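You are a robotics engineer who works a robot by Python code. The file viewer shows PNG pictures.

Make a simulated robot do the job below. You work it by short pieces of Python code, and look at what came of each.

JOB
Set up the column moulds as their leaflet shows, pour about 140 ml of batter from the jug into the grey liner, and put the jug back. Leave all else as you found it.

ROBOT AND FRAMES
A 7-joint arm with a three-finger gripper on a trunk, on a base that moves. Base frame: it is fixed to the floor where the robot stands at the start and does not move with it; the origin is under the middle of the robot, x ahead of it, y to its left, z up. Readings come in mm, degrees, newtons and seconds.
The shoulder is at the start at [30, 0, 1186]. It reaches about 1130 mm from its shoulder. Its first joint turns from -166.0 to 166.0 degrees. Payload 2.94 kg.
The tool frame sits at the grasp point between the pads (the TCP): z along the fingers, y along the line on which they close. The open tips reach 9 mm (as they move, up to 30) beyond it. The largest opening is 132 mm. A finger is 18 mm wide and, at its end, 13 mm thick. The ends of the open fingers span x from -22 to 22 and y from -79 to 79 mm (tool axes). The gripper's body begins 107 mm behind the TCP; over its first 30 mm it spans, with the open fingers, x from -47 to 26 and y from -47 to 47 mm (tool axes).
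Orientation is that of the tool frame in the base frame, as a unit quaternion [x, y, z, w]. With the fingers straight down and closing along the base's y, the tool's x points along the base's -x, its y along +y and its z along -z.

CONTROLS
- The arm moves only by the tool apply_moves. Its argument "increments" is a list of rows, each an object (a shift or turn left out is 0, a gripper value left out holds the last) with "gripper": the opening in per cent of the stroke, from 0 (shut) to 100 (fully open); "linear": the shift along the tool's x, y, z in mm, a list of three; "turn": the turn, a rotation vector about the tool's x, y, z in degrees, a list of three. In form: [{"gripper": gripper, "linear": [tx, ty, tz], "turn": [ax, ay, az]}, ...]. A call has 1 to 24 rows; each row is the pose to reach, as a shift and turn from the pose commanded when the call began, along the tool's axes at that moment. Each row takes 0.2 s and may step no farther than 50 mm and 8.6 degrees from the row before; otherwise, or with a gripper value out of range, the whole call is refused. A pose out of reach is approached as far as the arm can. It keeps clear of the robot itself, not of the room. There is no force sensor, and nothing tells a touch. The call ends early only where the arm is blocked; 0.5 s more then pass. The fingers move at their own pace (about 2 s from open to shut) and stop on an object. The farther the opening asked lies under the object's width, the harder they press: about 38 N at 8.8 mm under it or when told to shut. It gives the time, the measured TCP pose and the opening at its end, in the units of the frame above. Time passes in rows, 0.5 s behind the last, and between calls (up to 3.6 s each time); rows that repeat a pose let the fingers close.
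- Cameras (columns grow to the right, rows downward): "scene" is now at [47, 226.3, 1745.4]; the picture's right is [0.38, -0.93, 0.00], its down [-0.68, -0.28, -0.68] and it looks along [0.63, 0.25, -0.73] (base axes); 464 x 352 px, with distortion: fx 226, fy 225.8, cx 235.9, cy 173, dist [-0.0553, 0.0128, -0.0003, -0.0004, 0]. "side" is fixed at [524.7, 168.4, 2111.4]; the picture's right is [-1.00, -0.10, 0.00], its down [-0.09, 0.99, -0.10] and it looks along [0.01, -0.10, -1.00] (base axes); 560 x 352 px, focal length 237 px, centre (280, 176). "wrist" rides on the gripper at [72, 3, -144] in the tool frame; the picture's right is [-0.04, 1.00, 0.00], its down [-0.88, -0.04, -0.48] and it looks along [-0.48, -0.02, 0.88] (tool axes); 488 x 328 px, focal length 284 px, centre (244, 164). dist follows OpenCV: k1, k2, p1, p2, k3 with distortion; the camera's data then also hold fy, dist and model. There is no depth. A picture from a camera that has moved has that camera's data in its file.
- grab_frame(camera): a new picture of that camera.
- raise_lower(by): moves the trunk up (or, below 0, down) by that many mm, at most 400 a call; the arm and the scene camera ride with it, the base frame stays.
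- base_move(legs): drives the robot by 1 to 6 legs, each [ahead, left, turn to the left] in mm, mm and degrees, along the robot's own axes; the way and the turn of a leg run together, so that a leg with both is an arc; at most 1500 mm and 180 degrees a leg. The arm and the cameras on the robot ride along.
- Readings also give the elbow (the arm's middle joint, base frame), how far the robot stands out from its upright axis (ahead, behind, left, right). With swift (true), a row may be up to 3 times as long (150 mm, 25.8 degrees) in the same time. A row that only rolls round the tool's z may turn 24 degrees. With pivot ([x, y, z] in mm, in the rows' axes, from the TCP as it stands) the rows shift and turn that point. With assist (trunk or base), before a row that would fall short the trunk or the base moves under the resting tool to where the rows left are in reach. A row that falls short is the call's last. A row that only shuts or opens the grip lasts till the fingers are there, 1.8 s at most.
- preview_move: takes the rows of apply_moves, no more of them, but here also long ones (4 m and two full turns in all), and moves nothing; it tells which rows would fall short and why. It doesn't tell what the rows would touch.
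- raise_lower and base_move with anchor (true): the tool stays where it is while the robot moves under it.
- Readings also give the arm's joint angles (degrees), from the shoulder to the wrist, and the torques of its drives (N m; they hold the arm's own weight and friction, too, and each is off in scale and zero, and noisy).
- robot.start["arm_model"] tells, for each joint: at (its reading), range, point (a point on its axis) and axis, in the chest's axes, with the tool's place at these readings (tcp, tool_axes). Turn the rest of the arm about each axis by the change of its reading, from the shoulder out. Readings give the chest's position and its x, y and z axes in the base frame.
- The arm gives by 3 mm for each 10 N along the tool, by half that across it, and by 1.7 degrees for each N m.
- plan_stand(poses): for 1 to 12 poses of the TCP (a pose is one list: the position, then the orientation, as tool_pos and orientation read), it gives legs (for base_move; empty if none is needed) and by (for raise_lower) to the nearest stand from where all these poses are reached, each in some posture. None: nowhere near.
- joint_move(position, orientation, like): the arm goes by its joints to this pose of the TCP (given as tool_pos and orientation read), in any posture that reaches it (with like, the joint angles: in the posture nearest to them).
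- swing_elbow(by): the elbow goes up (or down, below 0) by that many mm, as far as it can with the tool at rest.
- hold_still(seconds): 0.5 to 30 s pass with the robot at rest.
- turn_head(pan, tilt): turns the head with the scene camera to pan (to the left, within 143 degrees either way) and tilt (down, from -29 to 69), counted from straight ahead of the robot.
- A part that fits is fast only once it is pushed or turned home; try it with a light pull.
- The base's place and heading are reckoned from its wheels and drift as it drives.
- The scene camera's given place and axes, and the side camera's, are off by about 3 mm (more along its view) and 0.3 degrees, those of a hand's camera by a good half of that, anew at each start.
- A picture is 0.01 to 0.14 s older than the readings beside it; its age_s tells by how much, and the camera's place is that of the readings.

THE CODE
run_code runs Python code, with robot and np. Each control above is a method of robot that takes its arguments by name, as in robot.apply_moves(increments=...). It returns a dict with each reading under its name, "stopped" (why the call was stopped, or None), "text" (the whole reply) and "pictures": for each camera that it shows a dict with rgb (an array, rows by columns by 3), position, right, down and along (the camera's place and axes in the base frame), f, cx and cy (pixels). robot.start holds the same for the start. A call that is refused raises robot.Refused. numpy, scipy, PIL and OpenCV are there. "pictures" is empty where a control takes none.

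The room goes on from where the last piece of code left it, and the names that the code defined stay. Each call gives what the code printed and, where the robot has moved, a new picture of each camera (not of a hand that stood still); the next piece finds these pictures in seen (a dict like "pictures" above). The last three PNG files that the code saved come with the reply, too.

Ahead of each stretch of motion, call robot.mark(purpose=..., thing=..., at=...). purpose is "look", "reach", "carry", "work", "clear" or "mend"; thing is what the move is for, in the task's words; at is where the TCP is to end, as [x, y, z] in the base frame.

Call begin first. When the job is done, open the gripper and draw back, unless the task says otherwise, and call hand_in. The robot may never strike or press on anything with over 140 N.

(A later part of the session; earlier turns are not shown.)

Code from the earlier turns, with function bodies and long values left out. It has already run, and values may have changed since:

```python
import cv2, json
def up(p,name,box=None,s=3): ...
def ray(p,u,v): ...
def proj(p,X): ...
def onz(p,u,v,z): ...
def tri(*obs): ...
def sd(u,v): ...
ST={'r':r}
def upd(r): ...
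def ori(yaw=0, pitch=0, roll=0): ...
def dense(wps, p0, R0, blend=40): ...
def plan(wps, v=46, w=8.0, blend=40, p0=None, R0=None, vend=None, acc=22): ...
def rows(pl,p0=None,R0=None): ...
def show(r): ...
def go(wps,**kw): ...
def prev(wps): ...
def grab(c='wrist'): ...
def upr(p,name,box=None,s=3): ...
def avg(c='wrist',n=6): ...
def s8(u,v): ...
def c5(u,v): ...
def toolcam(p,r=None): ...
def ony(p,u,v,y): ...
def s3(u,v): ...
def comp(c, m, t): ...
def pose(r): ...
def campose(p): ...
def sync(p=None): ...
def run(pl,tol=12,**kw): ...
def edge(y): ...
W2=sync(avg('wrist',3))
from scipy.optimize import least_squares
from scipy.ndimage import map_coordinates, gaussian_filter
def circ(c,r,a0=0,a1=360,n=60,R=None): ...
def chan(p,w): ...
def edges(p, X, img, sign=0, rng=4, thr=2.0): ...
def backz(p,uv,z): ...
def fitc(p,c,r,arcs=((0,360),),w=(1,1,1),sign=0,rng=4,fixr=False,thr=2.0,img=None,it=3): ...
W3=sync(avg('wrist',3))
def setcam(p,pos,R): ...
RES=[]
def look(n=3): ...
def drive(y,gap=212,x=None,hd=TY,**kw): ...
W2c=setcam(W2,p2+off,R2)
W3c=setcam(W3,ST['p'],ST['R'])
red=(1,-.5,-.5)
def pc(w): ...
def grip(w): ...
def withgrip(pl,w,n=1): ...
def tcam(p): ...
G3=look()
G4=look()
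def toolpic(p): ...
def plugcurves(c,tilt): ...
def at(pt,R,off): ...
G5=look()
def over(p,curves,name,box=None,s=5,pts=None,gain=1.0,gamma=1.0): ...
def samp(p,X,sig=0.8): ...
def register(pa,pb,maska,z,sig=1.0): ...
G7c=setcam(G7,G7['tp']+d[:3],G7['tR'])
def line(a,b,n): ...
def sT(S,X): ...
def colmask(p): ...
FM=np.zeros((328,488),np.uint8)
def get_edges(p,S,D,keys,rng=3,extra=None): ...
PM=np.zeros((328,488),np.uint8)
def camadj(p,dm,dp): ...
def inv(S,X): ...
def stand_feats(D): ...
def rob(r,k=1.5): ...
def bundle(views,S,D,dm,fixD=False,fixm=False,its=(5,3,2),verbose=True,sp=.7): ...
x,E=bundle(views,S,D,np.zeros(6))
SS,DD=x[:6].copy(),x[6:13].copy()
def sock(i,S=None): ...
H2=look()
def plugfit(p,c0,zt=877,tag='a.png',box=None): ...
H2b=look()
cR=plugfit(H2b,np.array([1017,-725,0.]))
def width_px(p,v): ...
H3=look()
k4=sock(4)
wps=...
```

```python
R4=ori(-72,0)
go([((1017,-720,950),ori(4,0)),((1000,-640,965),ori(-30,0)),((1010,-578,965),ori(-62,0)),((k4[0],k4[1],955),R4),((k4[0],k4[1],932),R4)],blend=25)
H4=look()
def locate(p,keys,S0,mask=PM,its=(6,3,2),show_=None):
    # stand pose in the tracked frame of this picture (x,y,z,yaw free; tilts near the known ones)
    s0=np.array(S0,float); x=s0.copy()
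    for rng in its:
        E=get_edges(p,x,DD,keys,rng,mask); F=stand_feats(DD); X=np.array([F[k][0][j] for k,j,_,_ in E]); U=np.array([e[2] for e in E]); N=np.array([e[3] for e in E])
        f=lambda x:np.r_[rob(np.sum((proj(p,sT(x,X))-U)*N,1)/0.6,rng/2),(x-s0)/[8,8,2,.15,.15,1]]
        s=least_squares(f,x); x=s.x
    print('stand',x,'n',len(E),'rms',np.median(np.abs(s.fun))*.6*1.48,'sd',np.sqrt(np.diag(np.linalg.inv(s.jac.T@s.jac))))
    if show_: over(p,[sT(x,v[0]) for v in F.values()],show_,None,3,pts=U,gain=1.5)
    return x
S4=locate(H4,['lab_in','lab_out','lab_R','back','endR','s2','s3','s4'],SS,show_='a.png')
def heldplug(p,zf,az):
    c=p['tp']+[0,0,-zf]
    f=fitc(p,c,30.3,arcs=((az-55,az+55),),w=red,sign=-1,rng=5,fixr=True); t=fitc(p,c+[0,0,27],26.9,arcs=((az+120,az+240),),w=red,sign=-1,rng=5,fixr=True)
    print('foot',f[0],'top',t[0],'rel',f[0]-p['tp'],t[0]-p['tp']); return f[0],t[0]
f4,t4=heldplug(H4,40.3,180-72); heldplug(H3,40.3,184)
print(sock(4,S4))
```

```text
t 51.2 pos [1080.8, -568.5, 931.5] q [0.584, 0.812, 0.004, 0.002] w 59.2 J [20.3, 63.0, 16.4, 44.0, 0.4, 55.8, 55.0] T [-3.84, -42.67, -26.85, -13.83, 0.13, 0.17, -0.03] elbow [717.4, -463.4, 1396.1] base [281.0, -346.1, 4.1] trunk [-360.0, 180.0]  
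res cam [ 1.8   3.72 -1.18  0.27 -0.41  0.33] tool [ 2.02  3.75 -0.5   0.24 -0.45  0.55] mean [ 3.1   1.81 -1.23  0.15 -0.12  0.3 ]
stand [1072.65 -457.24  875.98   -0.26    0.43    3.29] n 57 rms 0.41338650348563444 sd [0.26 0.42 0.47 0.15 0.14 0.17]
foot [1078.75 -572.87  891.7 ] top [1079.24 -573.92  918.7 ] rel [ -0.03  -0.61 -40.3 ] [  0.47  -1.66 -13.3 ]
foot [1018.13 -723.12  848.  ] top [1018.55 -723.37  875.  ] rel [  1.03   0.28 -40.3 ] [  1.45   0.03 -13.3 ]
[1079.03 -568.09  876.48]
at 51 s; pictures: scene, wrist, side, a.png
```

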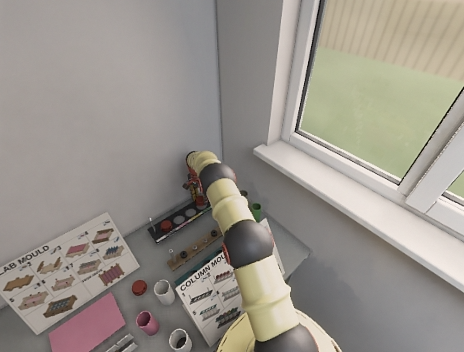

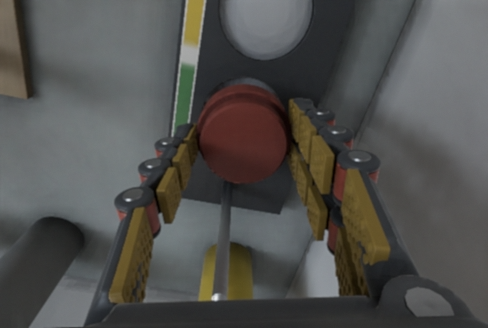

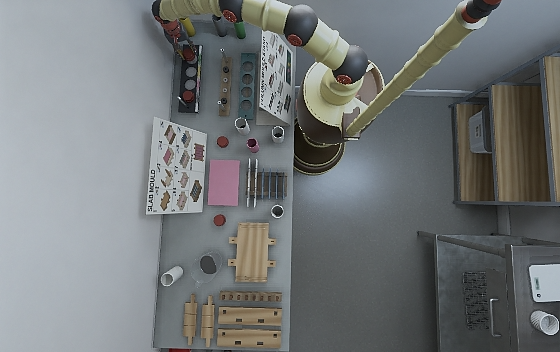

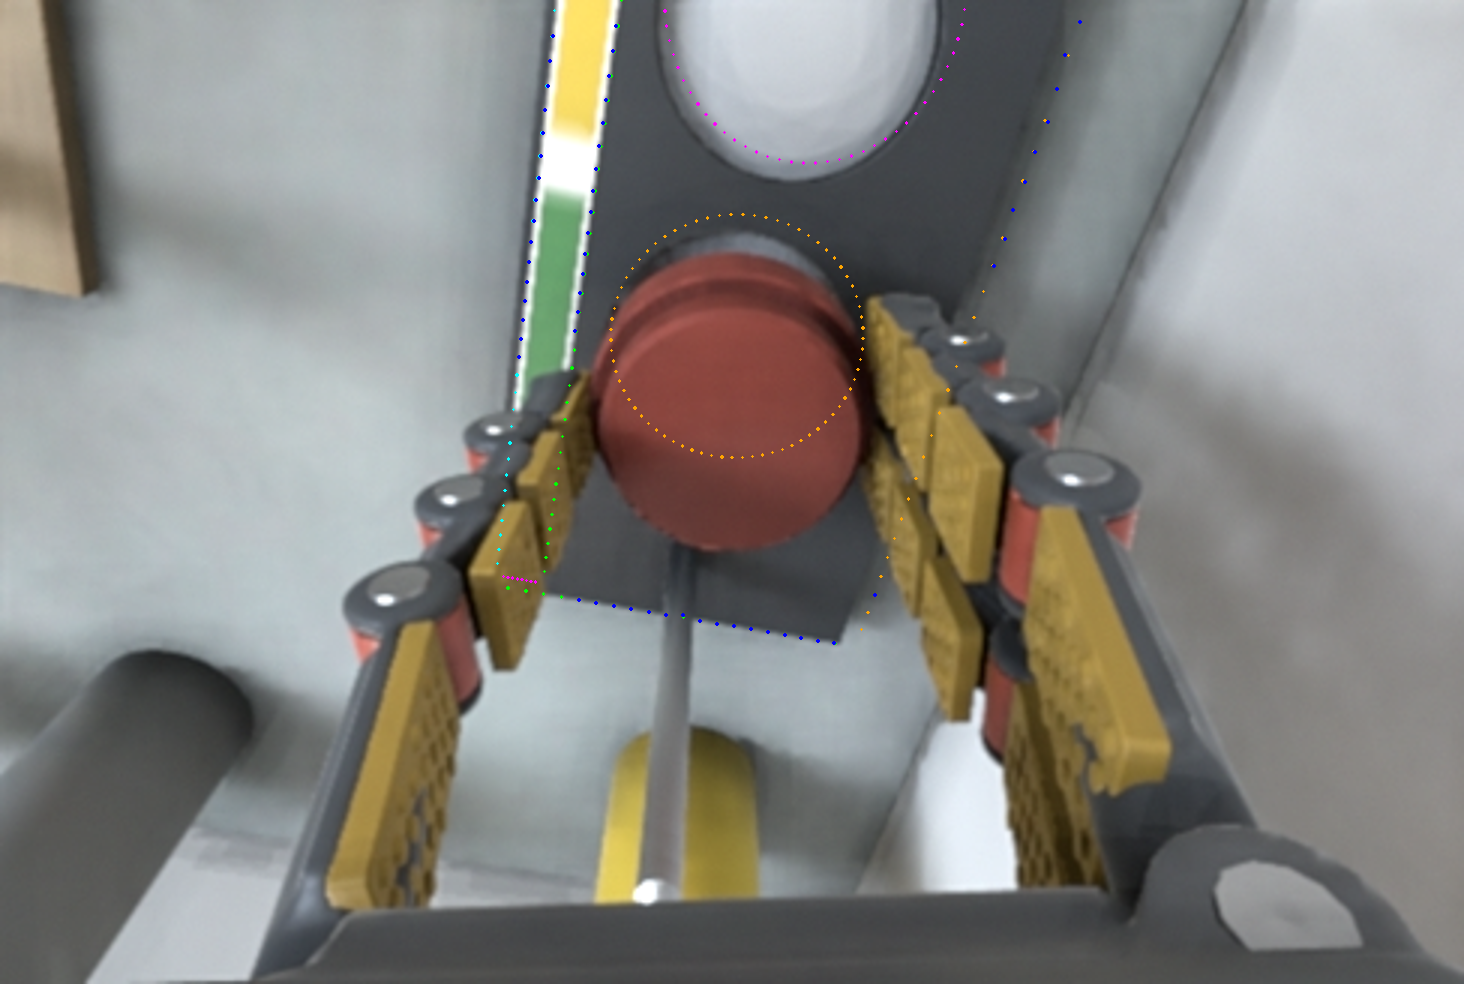

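```python
ZS=868.3
def get_edges(p,S,D,keys,rng=3,extra=None,near=25):
    out=[]; img=p['rgb'].astype(float).min(2); cm=cv2.dilate(colmask(p).astype(np.uint8),np.ones((3,3))); ims=gaussian_filter(img,.5)
    for k,(X,sg) in stand_feats(D).items():
        if k not in keys: continue
        W=sT(S,X); uv=proj(p,W); t=np.gradient(uv,axis=0); n=np.stack([-t[:,1],t[:,0]],1); n/=np.linalg.norm(n,axis=1)[:,None]
        s=np.arange(-rng,rng+.01,.1); pts=uv[:,None]+s[None,:,None]*n[:,None]
        pr=map_coordinates(ims,[pts[...,1]-.5,pts[...,0]-.5],order=3,mode='nearest'); gr=-sg*np.gradient(pr,axis=1)*10; j=gr.argmax(1)
        for i in range(len(X)):
            u,v=uv[i]
            if not(4<u<484 and 4<v<324) or j[i] in(0,len(s)-1) or gr[i,j[i]]<3 or FM[int(v),int(u)]: continue
            if (k[0]=='s' or k=='back') and cm[int(v),int(u)]: continue
            if extra is not None and extra[int(v),int(u)]: continue
            if k[0]=='s':
                c=W.mean(0); dv=p['position']-c; rv=W[i]-c
                if (dv[:2]@rv[:2])/31<near+10: continue
            out.append((k,i,uv[i]+s[j[i]]*n[i],n[i]))
    return out
def heldmask(p):
    a=p['rgb'].astype(float); return cv2.dilate(((a[...,0]>1.35*a[...,1])&(a[...,0]>1.35*a[...,2])&(np.abs(a[...,1]-a[...,2])<12)).astype(np.uint8),np.ones((5,5)))
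def locate(p,keys,S0,mask=None,its=(6,3,2),show_=None,sz=0.8,box=None,s=3):
    s0=np.array(S0,float); s0[2]=ZS-p['res'][2]; x=s0.copy()
    for rng in its:
        E=get_edges(p,x,DD,keys,rng,mask); F=stand_feats(DD); X=np.array([F[k][0][j] for k,j,_,_ in E]); U=np.array([e[2] for e in E]); N=np.array([e[3] for e in E])
        f=lambda x:np.r_[rob(np.sum((proj(p,sT(x,X))-U)*N,1)/1.0,rng/3),(x-s0)/[8,8,sz,.2,.2,1]]
        so=least_squares(f,x); x=so.x
    from collections import Counter
    print('stand',x,dict(Counter(e[0] for e in E)),'rms',round(np.median(np.abs(so.fun))*1.48,2))
    if show_: over(p,[sT(x,v[0]) for v in F.values()],show_,box,s,pts=U,gain=1.6)
    return x
_look=look
def look(n=3):
    q=_look(n); q['res']=RES[-1]; return q
H4['res']=RES[-1]
S4=locate(H4,['lab_in','lab_out','lab_R','endR','s3','s4'],SS,heldmask(H4),show_='a.png',box=(150,0,380,230),s=5)
print(sock(4,S4))
```

```text
stand [1071.77 -462.99  868.92   -0.13    0.51    3.29] {'lab_in': 17, 'lab_out': 18, 'endR': 15, 's4': 15} rms 0.2
[1078.15 -573.84  869.18]
at 51 s; pictures: a.png
```

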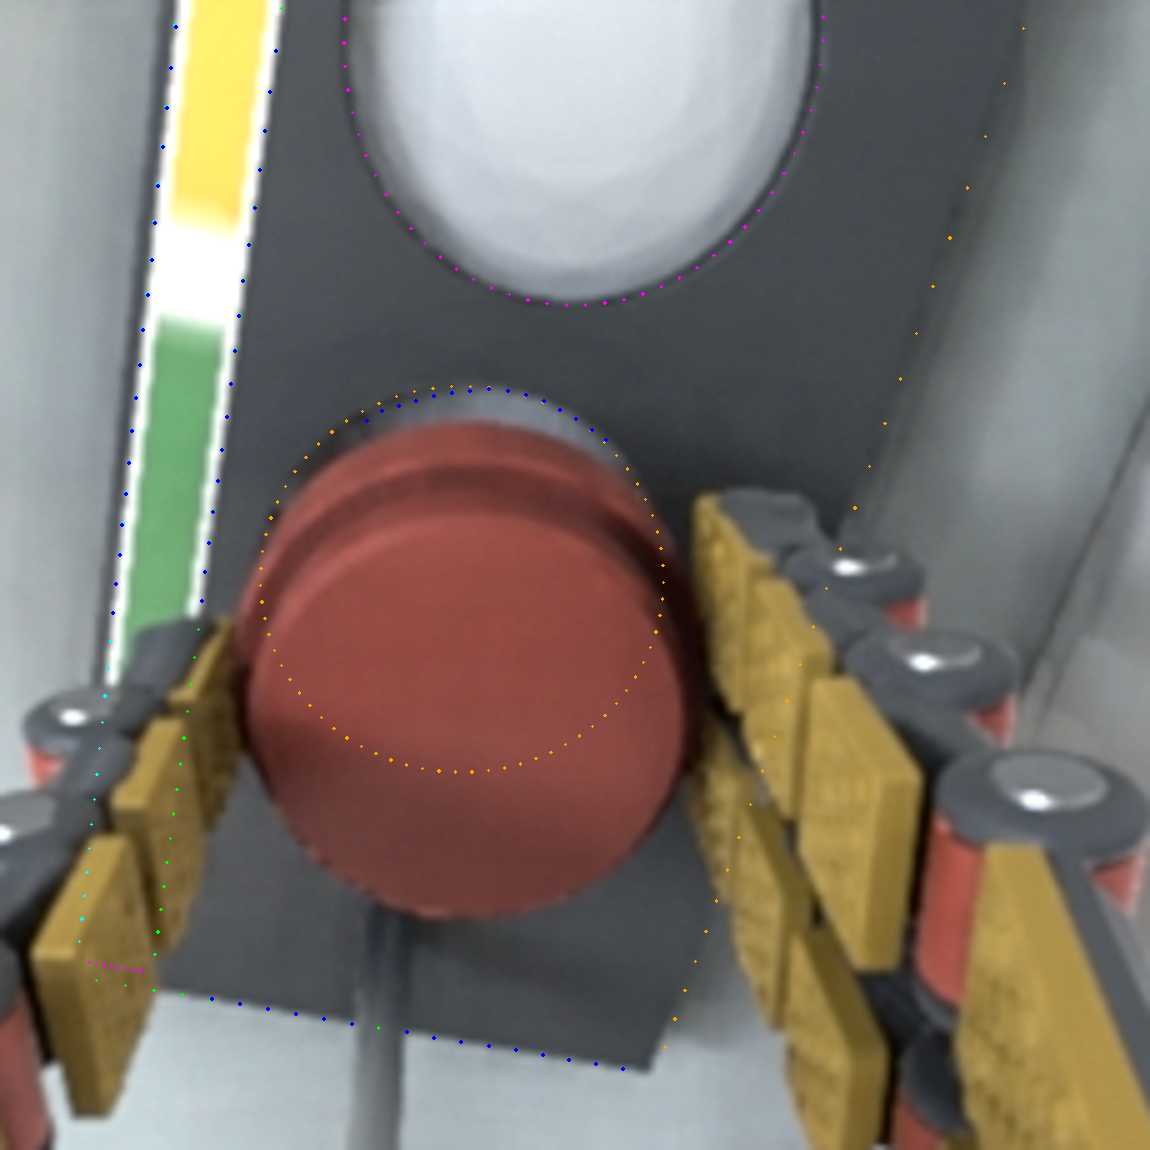

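```python
def lower(sh,zend,R=None,slow=10):
    p0=ST['p'].copy(); R=R or ST['R']; H=p0[2]-zend; pl=[]
    zs=[]; z=0; v=2.5
    while z<H: zs.append(z); z+=v; v=min(v*1.6,30)
    for z in zs[::-1]: pl.append((np.array([p0[0]+sh[0],p0[1]+sh[1],zend+z]),R,None))
    return pl
run(lower(sock(4,S4)-f4,901.3))
H5=look(); S5=locate(H5,['lab_in','lab_out','lab_R','endR'],S4,heldmask(H5),show_='a.png',box=(150,0,380,230),s=5,sz=1.5)
print('socket',sock(4,S5)-H5['tp']); heldplug(H5,40.3,108)
```

```text
t 52.5 pos [1082.7, -569.9, 903.4] q [0.583, 0.812, 0.005, 0.0] w 59.2 J [20.5, 66.0, 16.1, 42.2, 0.6, 55.0, 54.6] T [-4.23, -40.36, -23.7, -12.38, 0.35, -0.29, 0.1] elbow [721.0, -467.8, 1376.4] base [281.0, -346.1, 4.1] trunk [-360.0, 180.0]  
res cam [ 3.56  2.65  2.23  0.45 -0.49  0.65] tool [ 4.52  3.32  2.1   0.46 -0.34  0.64] mean [ 3.21  1.89 -0.88  0.2  -0.15  0.37]
stand [1071.34 -463.3   865.28   -0.12    0.49    3.09] {'lab_in': 15, 'lab_out': 15, 'endR': 15} rms 0.29
socket [ -0.84  -0.95 -35.8 ]
foot [1078.22 -573.86  861.  ] top [1078.65 -574.83  888.  ] rel [  0.04  -0.64 -40.3 ] [  0.47  -1.61 -13.3 ]
at 52 s; pictures: scene, wrist, side, a.png
```

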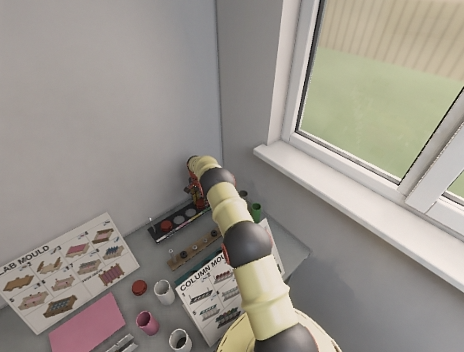

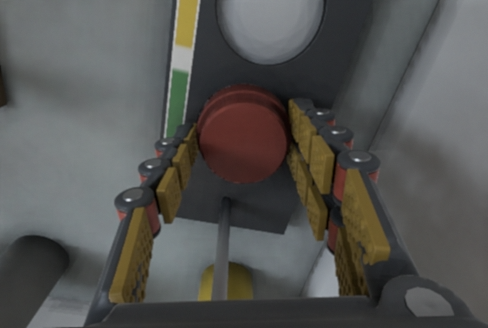

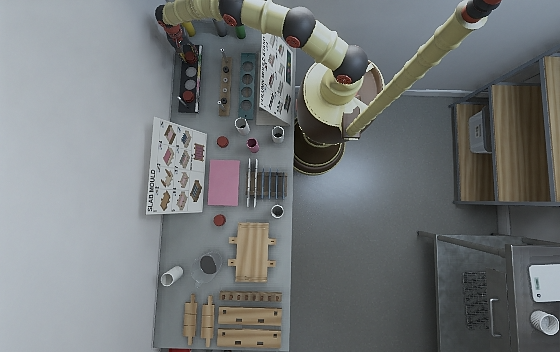

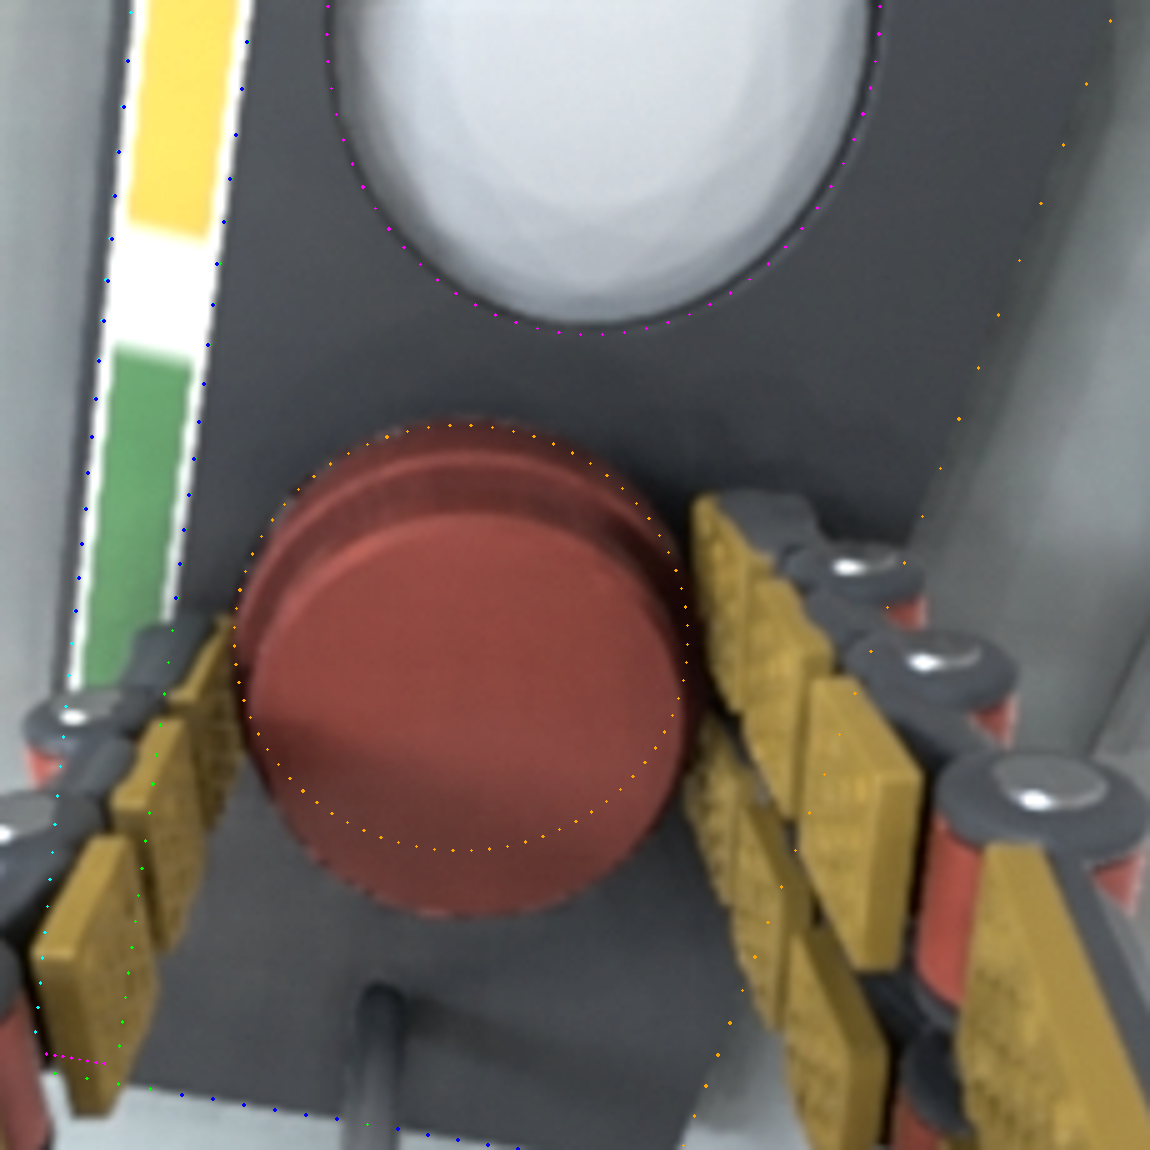

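```python
robot.mark(purpose="clear", thing="red plug in socket 4", at=[1078,-574,960])
run(grip(72))
robot.mark(purpose="reach", thing="red plug (middle)", at=[850,-124,886])
Rb=ori(-66,0)
go([((1078,-573,965),R4,pc(76)),((1010,-470,1010),Rb,pc(78)),((900,-200,1030),Rb,pc(78)),((850,-124,1010),Rb,pc(78)),((850,-124,945),Rb,pc(78))],blend=35)
H6=look(); 
def plugloc(p,c0):
    c=plugfit(p,np.array([c0[0],c0[1],0.]),zt=876.3-p['res'][2]); return c
cB=plugloc(H6,(850,-124))
```

```text
t 53.4 pos [1082.1, -569.8, 901.0] q [0.587, 0.81, 0.001, 0.0] w 72.0 J [20.3, 66.2, 16.1, 42.1, 0.1, 55.1, 55.5] T [-4.2, -42.35, -25.63, -13.38, 0.04, 0.22, 0.07] elbow [720.7, -468.6, 1375.4] base [281.1, -346.1, 4.1] trunk [-360.0, 180.0]  
t 57.5 pos [852.2, -122.7, 944.2] q [0.542, 0.84, 0.003, 0.001] w 77.8 J [-18.2, 28.7, 36.8, 83.2, 0.2, 30.8, 87.8] T [-3.22, -31.18, -21.64, -10.44, -0.02, 0.23, 0.03] elbow [614.2, -220.3, 1546.9] base [281.0, -346.0, 4.1] trunk [-360.0, 180.0]  
res cam [ 2.44  0.71 -2.71  0.18 -0.22  0.24] tool [ 2.2   1.3  -0.8   0.23 -0.28  0.34] mean [ 3.12  1.59 -1.2   0.2  -0.16  0.4 ]
top [ 857.22 -123.12  876.06] 0.17092318957958313 foot [ 858.23 -124.44  849.06] 0.3277082845764205
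at 58 s; pictures: scene, wrist, side, a.png
```

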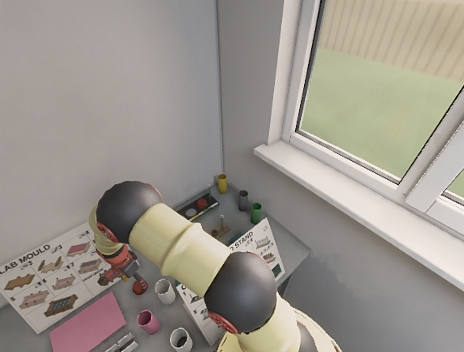

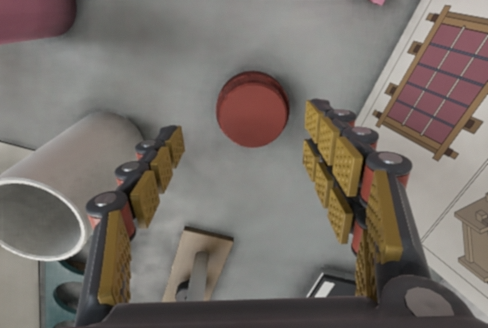

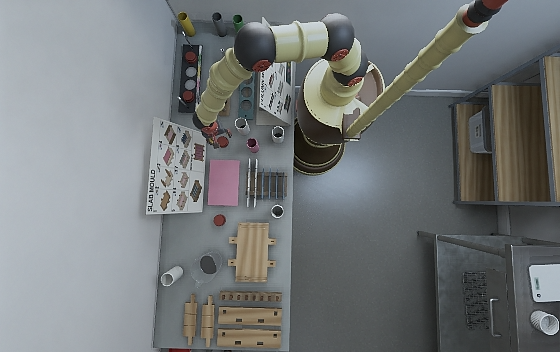

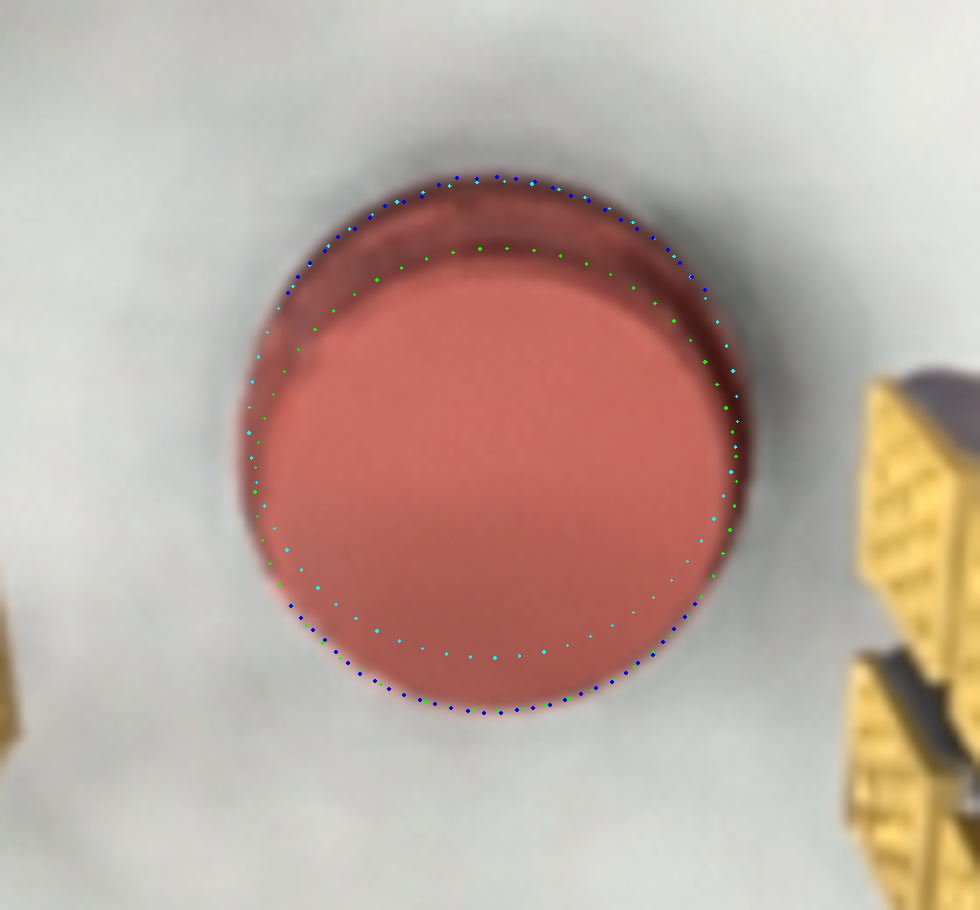

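```python
run(withgrip(plan([((858.4,-124.9,925),Rb),((858.4,-124.9,886.6),Rb)],acc=14,blend=10),46))
H7=look(); heldplug(H7,40.3,180-66)
print(ST['r']['gripper_width'])
assert 57<ST['r']['gripper_width']<61
k3=sock(3,S4)
robot.mark(purpose="carry", thing="red plug to socket 3", at=[k3[0],k3[1],903])
go([((860,-128,1010),Rb),((960,-290,1035),Rb),((1030,-450,1000),R4),((k3[0],k3[1],965),R4),((k3[0],k3[1],932),R4)],blend=30)
H8=look(); S3=locate(H8,['lab_in','lab_out','s3'],S4,heldmask(H8),show_='a.png',box=(130,0,380,230),s=5)
f3,t3=heldplug(H8,40.3,108); print(sock(3,S3))
```

```text
t 60.4 pos [859.4, -120.9, 885.0] q [0.542, 0.84, 0.001, 0.001] w 59.1 J [-18.1, 35.5, 37.7, 78.7, 0.0, 27.7, 87.8] T [-3.04, -32.12, -22.15, -9.2, 0.18, 0.33, 0.01] elbow [637.7, -212.3, 1499.0] base [281.0, -346.1, 4.1] trunk [-360.0, 180.0]  
res cam [ 1.75  3.64 -1.53  0.1   0.01  0.32] tool [ 1.    4.   -1.6   0.03 -0.16  0.34] mean [ 2.96  1.72 -1.37  0.17 -0.16  0.43]
foot [ 858.77 -125.6   846.3 ] top [ 858.79 -126.09  873.3 ] rel [  0.37  -0.7  -40.3 ] [  0.39  -1.19 -13.3 ]
59.1
t 64.4 pos [1077.9, -495.9, 933.0] q [0.586, 0.811, 0.002, 0.001] w 59.1 J [15.2, 58.7, 19.4, 48.3, 0.1, 53.1, 60.4] T [-2.6, -41.26, -25.71, -13.87, 0.22, 0.28, -0.11] elbow [719.2, -428.2, 1418.9] base [281.0, -346.1, 4.1] trunk [-360.0, 180.0]  
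res cam [ 5.    3.04  0.08  0.03 -0.04  0.21] tool [ 4.    4.04  1.    0.12 -0.23  0.3 ] mean [ 3.33  2.12 -1.39  0.16 -0.17  0.43]
stand [1068.89 -462.78  867.95   -0.14    0.52    3.32] {'lab_in': 22, 'lab_out': 18, 's3': 18} rms 0.21
foot [1073.89 -500.31  891.7 ] top [1074.  -502.   918.7] rel [ -0.01  -0.37 -40.3 ] [  0.1   -2.06 -13.3 ]
[1071.04 -499.73  868.05]
at 64 s; pictures: scene, wrist, side, a.png
```

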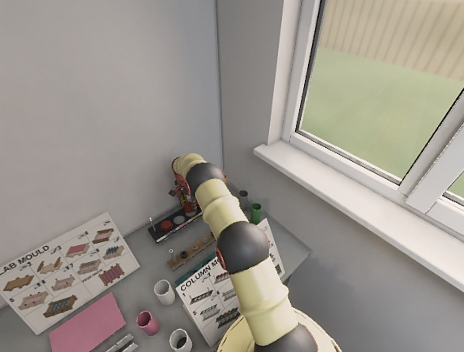

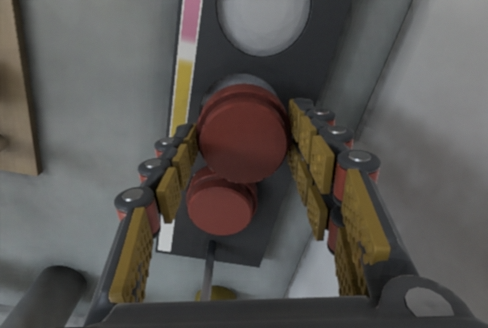

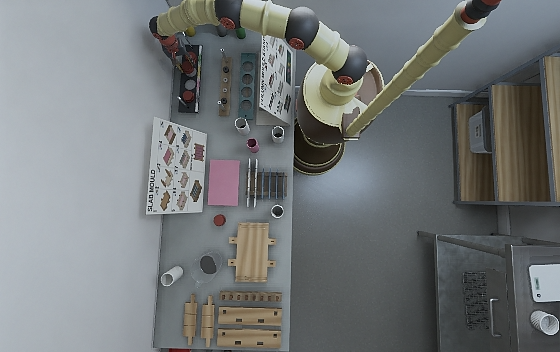

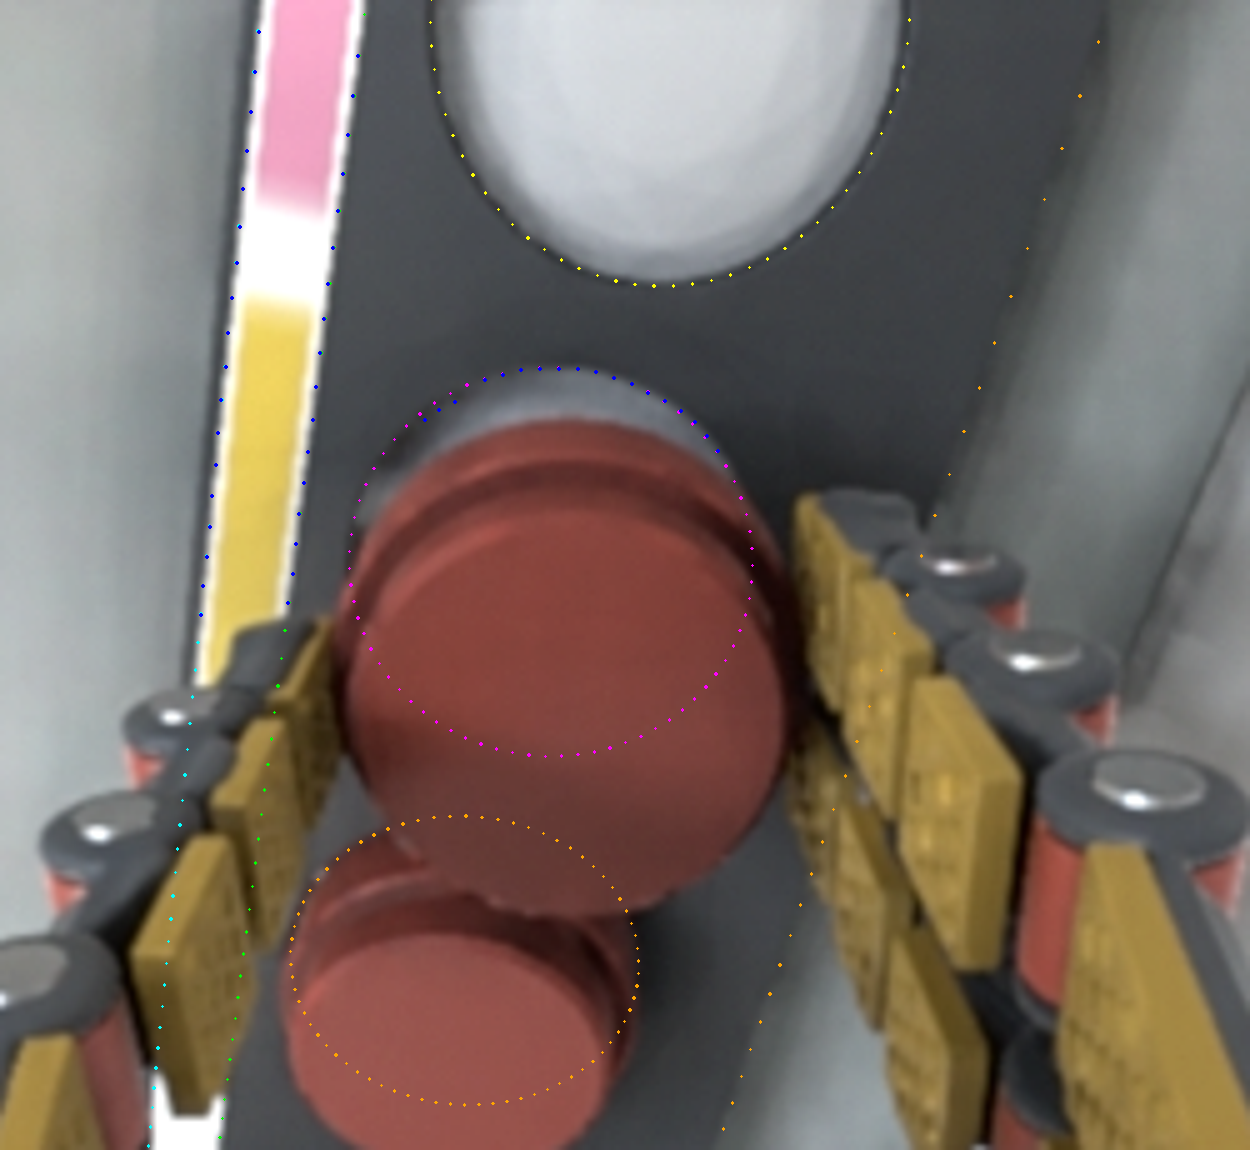

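```python
run(lower(sock(3,S3)-f3,900.0))
H9=look(); S5=locate(H9,['lab_in','lab_out','endR','lab_R'],S3,heldmask(H9),show_='a.png',box=(130,0,380,280),s=4,sz=1.0)
print('socket',sock(3,S5)-H9['tp'],'true z',H9['tp'][2]+H9['res'][2]); heldplug(H9,40.3,108)
```

```text
t 65.5 pos [1075.0, -497.2, 903.5] q [0.586, 0.81, 0.002, -0.003] w 59.1 J [15.4, 61.2, 19.6, 47.1, 0.5, 51.8, 60.0] T [-3.16, -36.47, -20.38, -10.91, -0.11, -0.46, -0.11] elbow [725.6, -433.0, 1397.6] base [281.0, -346.0, 4.1] trunk [-360.0, 180.0]  
res cam [ 4.05  2.89  3.6   0.43 -0.03  0.22] tool [3.96 2.16 3.5  0.39 0.14 0.23] mean [ 3.29  2.39 -0.48  0.2  -0.15  0.4 ]
stand [1070.08 -464.25  864.33   -0.14    0.48    3.29] {'lab_in': 26, 'lab_out': 15, 'lab_R': 5, 'endR': 18} rms 0.29
socket [  1.16  -1.84 -35.58] true z 903.5476226371559
foot [1070.88 -499.54  859.7 ] top [1071.52 -501.04  886.7 ] rel [ -0.17  -0.18 -40.3 ] [  0.48  -1.67 -13.3 ]
at 66 s; pictures: scene, wrist, side, a.png
```

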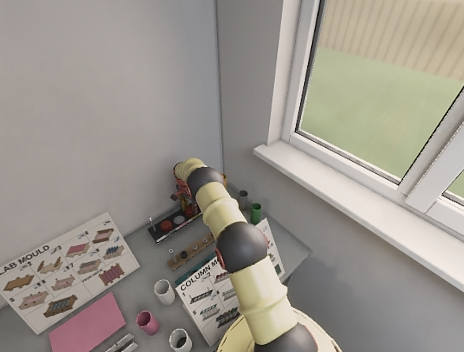

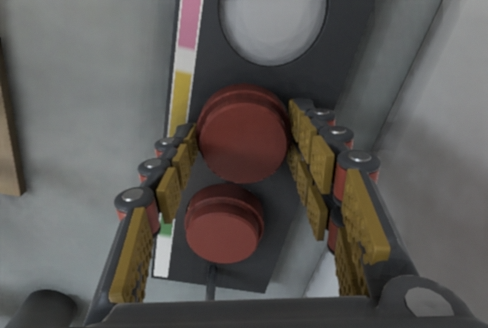

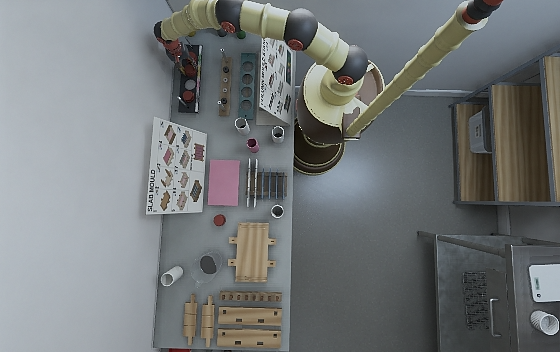

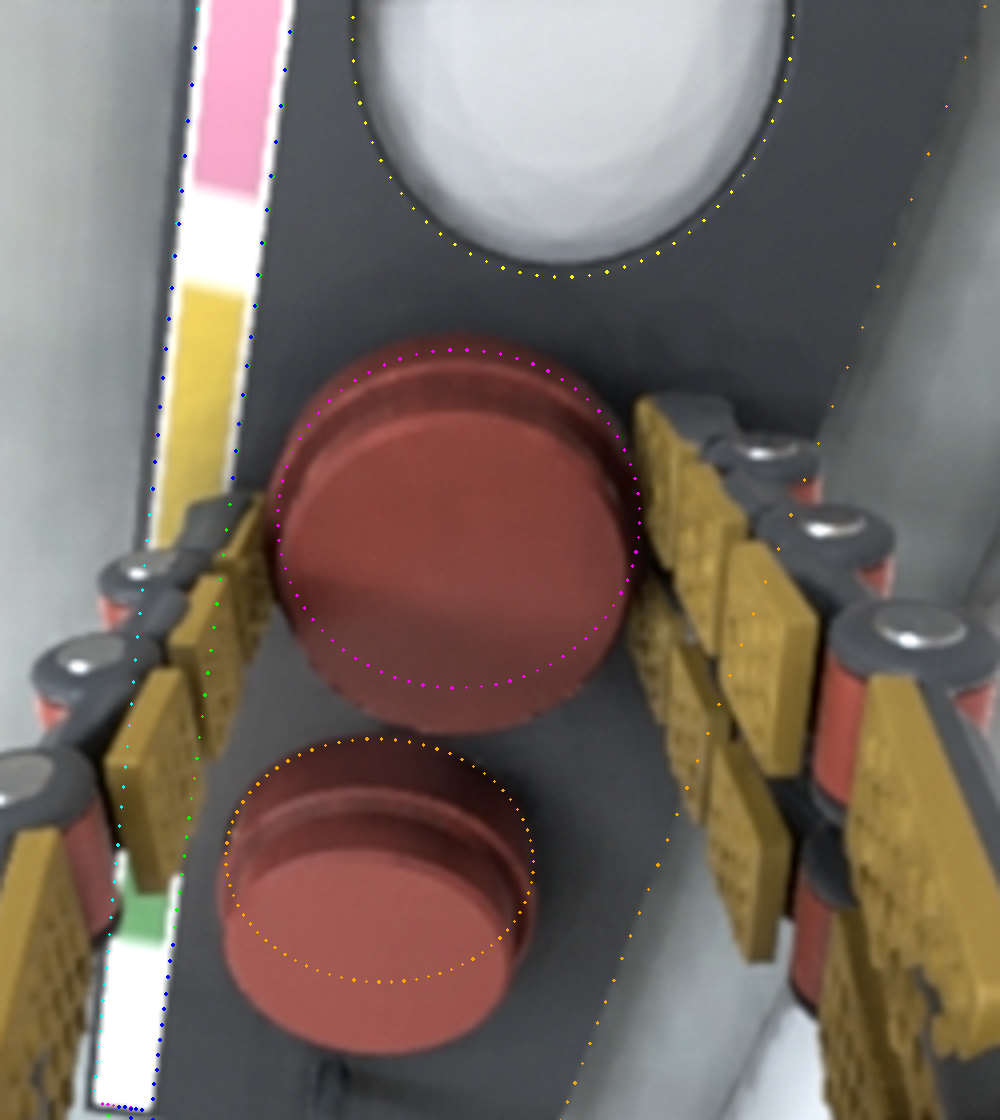

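```python
def prof(p,c,az,r,zs,w=(1,0,0)):
    a=np.radians(az+np.linspace(-15,15,9)); out=[]
    for z in zs:
        X=np.stack([c[0]+r*np.cos(a),c[1]+r*np.sin(a),0*a+z],1); uv=proj(p,X); out.append(map_coordinates(chan(p,w),[uv[:,1]-.5,uv[:,0]-.5],order=3).mean())
    return np.array(out)
def ringheights(p,c,zs):
    az=np.degrees(np.arctan2(*(p['position']-c)[[1,0]])); pr=prof(p,c,az,30.3,c[2]+zs); rd=prof(p,c,az,30.3,c[2]+zs,red)
    return pr,rd
zs=np.arange(-10,42,1.)
np.set_printoptions(precision=0)
print(zs)
for nm,p,c in[('G5 held',G5,np.array([1064.96,-354.44,890])),('G7 in',G7c,np.array([1064,-352.2,871])),('H9 plug2',H9,sock(4,S5)+[0,1.0,0])]:
    a_,b_=ringheights(p,c,zs); print(nm); print(a_); print(b_)
np.set_printoptions(precision=2)
```

```text
[-10.  -9.  -8.  -7.  -6.  -5.  -4.  -3.  -2.  -1.   0.   1.   2.   3.   4.   5.   6.   7.   8.   9.  10.  11.  12.  13.  14.  15.  16.  17.  18.
  19.  20.  21.  22.  23.  24.  25.  26.  27.  28.  29.  30.  31.  32.  33.  34.  35.  36.  37.  38.  39.  40.  41.]
G5 held
[ 64.  67.  69.  70.  71.  72.  74.  78.  80.  79.  77.  79.  83.  85.  86.  87.  87.  88.  88.  88.  88.  88.  88.  88.  88.  93. 100. 100.  87.
  71.  65.  64.  66.  71.  75.  77.  80.  83.  85.  87.  89.  90.  92. 100. 105. 105. 100.  93.  90.  91.  91.  91.]
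[-2. -1. -2. -2. -2. -2. -1.  2.  9. 19. 31. 40. 44. 46. 47. 47. 47. 48. 48. 48. 48. 48. 48. 48. 48. 48. 46. 44. 41. 38. 36. 36. 37. 39. 41. 42. 44.
 45. 46. 47. 48. 49. 49. 48. 48. 48. 48. 48. 48. 48. 48. 48.]
G7 in
[ 31.  31.  31.  30.  29.  28.  28.  29.  32.  40.  49.  55.  57.  58.  60.  61.  62.  64.  65.  66.  67.  73.  89. 100.  94.  76.  65.  63.  63.
  65.  67.  69.  71.  73.  76.  77.  79.  79.  84.  97. 103. 102.  96.  88.  86.  87.  87.  87.  87.  86.  85.  84.]
[-1. -2. -1. -1. -2. -2. -1.  1.  7. 15. 23. 29. 32. 32. 33. 34. 34. 35. 36. 36. 37. 39. 42. 44. 42. 39. 36. 35. 35. 36. 37. 38. 39. 40. 41. 42. 42.
 43. 44. 46. 48. 47. 47. 47. 47. 47. 47. 47. 46. 46. 46. 45.]
H9 plug2
[ 64.  63.  62.  60.  57.  52.  45.  38.  34.  33.  34.  35.  36.  37.  37.  38.  38.  38.  38.  38.  39.  39.  39.  39.  39.  41.  48.  60.  69.
  68.  63.  59.  58.  54.  48.  44.  43.  46.  48.  50.  53.  54.  55.  59.  70.  82.  87.  89.  95.  99. 100. 100.]
[24. 23. 21. 20. 17. 14. 10.  8.  7.  9. 12. 15. 17. 18. 18. 18. 18. 19. 18. 18. 19. 19. 19. 19. 20. 21. 24. 27. 30. 30. 29. 28. 26. 25. 24. 24. 24.
 25. 25. 27. 28. 28. 29. 31. 35. 38. 40. 42. 44. 46. 46. 46.]
at 66 s; pictures: none, as the robot has not moved
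```

```python
robot.mark(purpose="work", thing="press red plug home in socket 3", at=[1071,-499,900])
p=ST['p'].copy()
run([(p+[0.4,-0.2,-2],R4,None),(p+[0.8,-0.4,-4.5],R4,None)])
H10=look()
mk=np.zeros((328,488),np.uint8); mk[2:70,172:345]=1; mk[186:290,150:290]=1; mk[FM>0]=0
print(register(H9,H10,mk>0,866))
heldplug(H10,40.3,108); print('true z',H10['tp'][2]+H10['res'][2])
over(H10,[],'a.png',(130,0,380,280),4,gain=1.6)
```

```text
t 66.2 pos [1076.7, -497.9, 901.2] q [0.585, 0.811, 0.002, 0.001] w 59.1 J [15.3, 62.0, 19.3, 46.4, 0.4, 51.8, 60.0] T [-6.12, -35.52, -21.58, -12.32, 0.95, -1.06, 0.16] elbow [722.9, -427.2, 1391.0] base [281.0, -346.1, 4.1] trunk [-360.0, 180.0]  
res cam [ 3.96  1.48  4.46  0.38 -0.03  0.33] tool [ 4.86  1.86  5.7   0.12 -0.23  0.39] mean [ 3.3   2.55  0.62  0.22 -0.16  0.38]
(array([ 0.49, -1.1 ,  1.37,  0.92, -1.11]), np.float64(2.1244174284053763))
foot [1071.54 -500.    855.2 ] top [1072.44 -501.66  882.2 ] rel [ -0.3   -0.23 -40.3 ] [  0.6   -1.89 -13.3 ]
true z 900.5799579003279
at 66 s; pictures: scene, wrist, side, a.png
```

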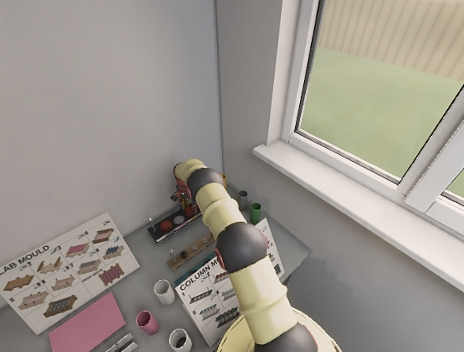

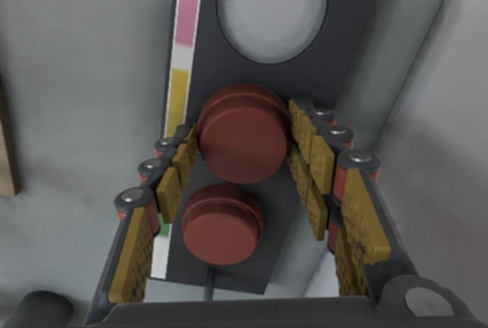

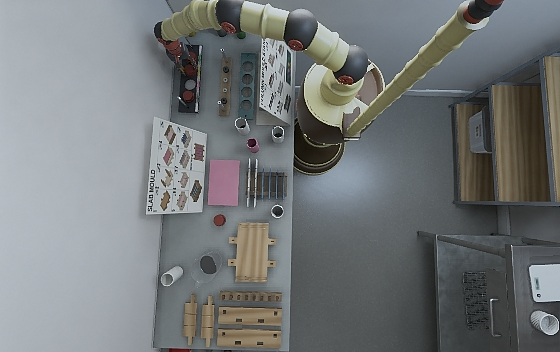

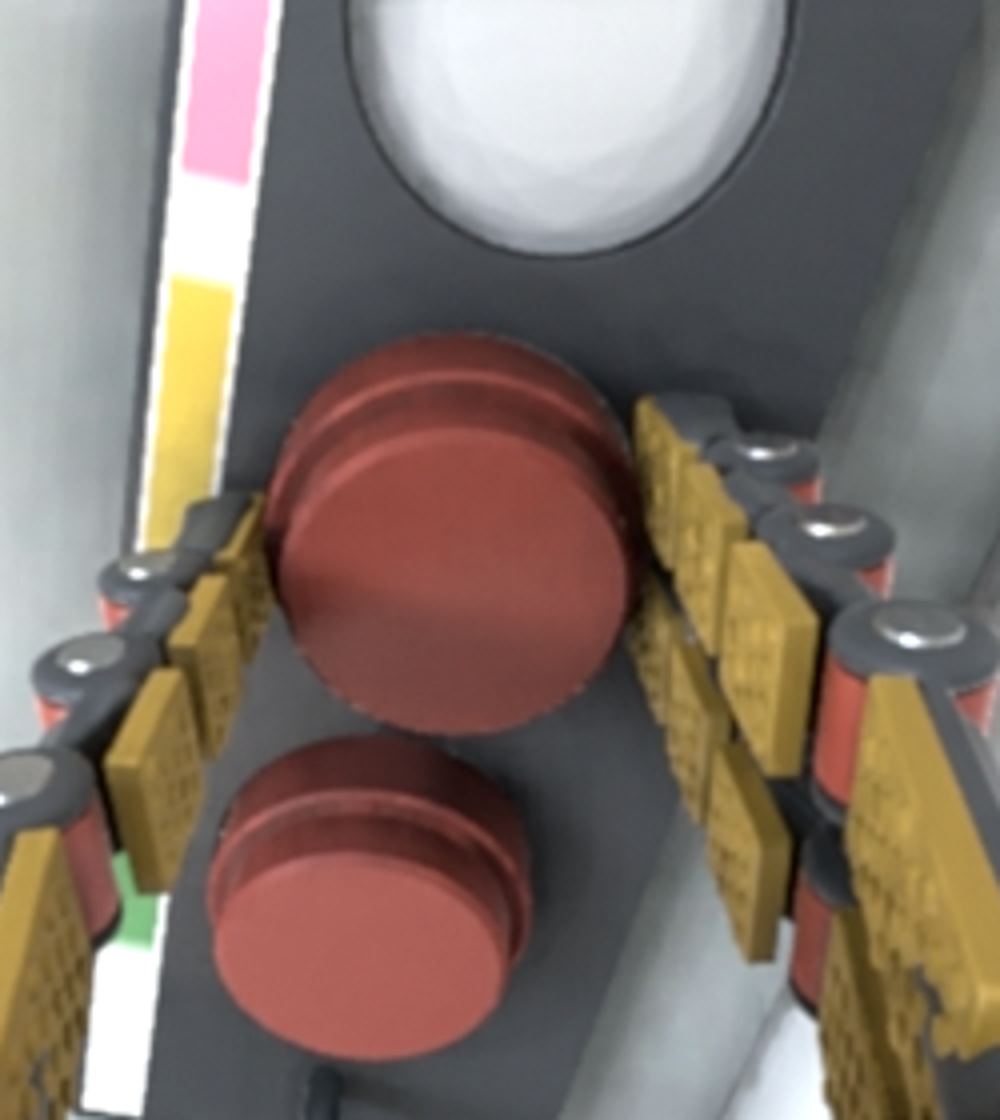

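```python
over(H10,[],'a.png',(180,65,315,275),7,gain=2.0)
over(H9,[],'b.png',(180,65,315,275),7,gain=2.0)
over(H5,[],'c.png',(180,65,315,200),7,gain=2.0)
```

```text
at 66 s; pictures: a.png, b.png, c.png
```

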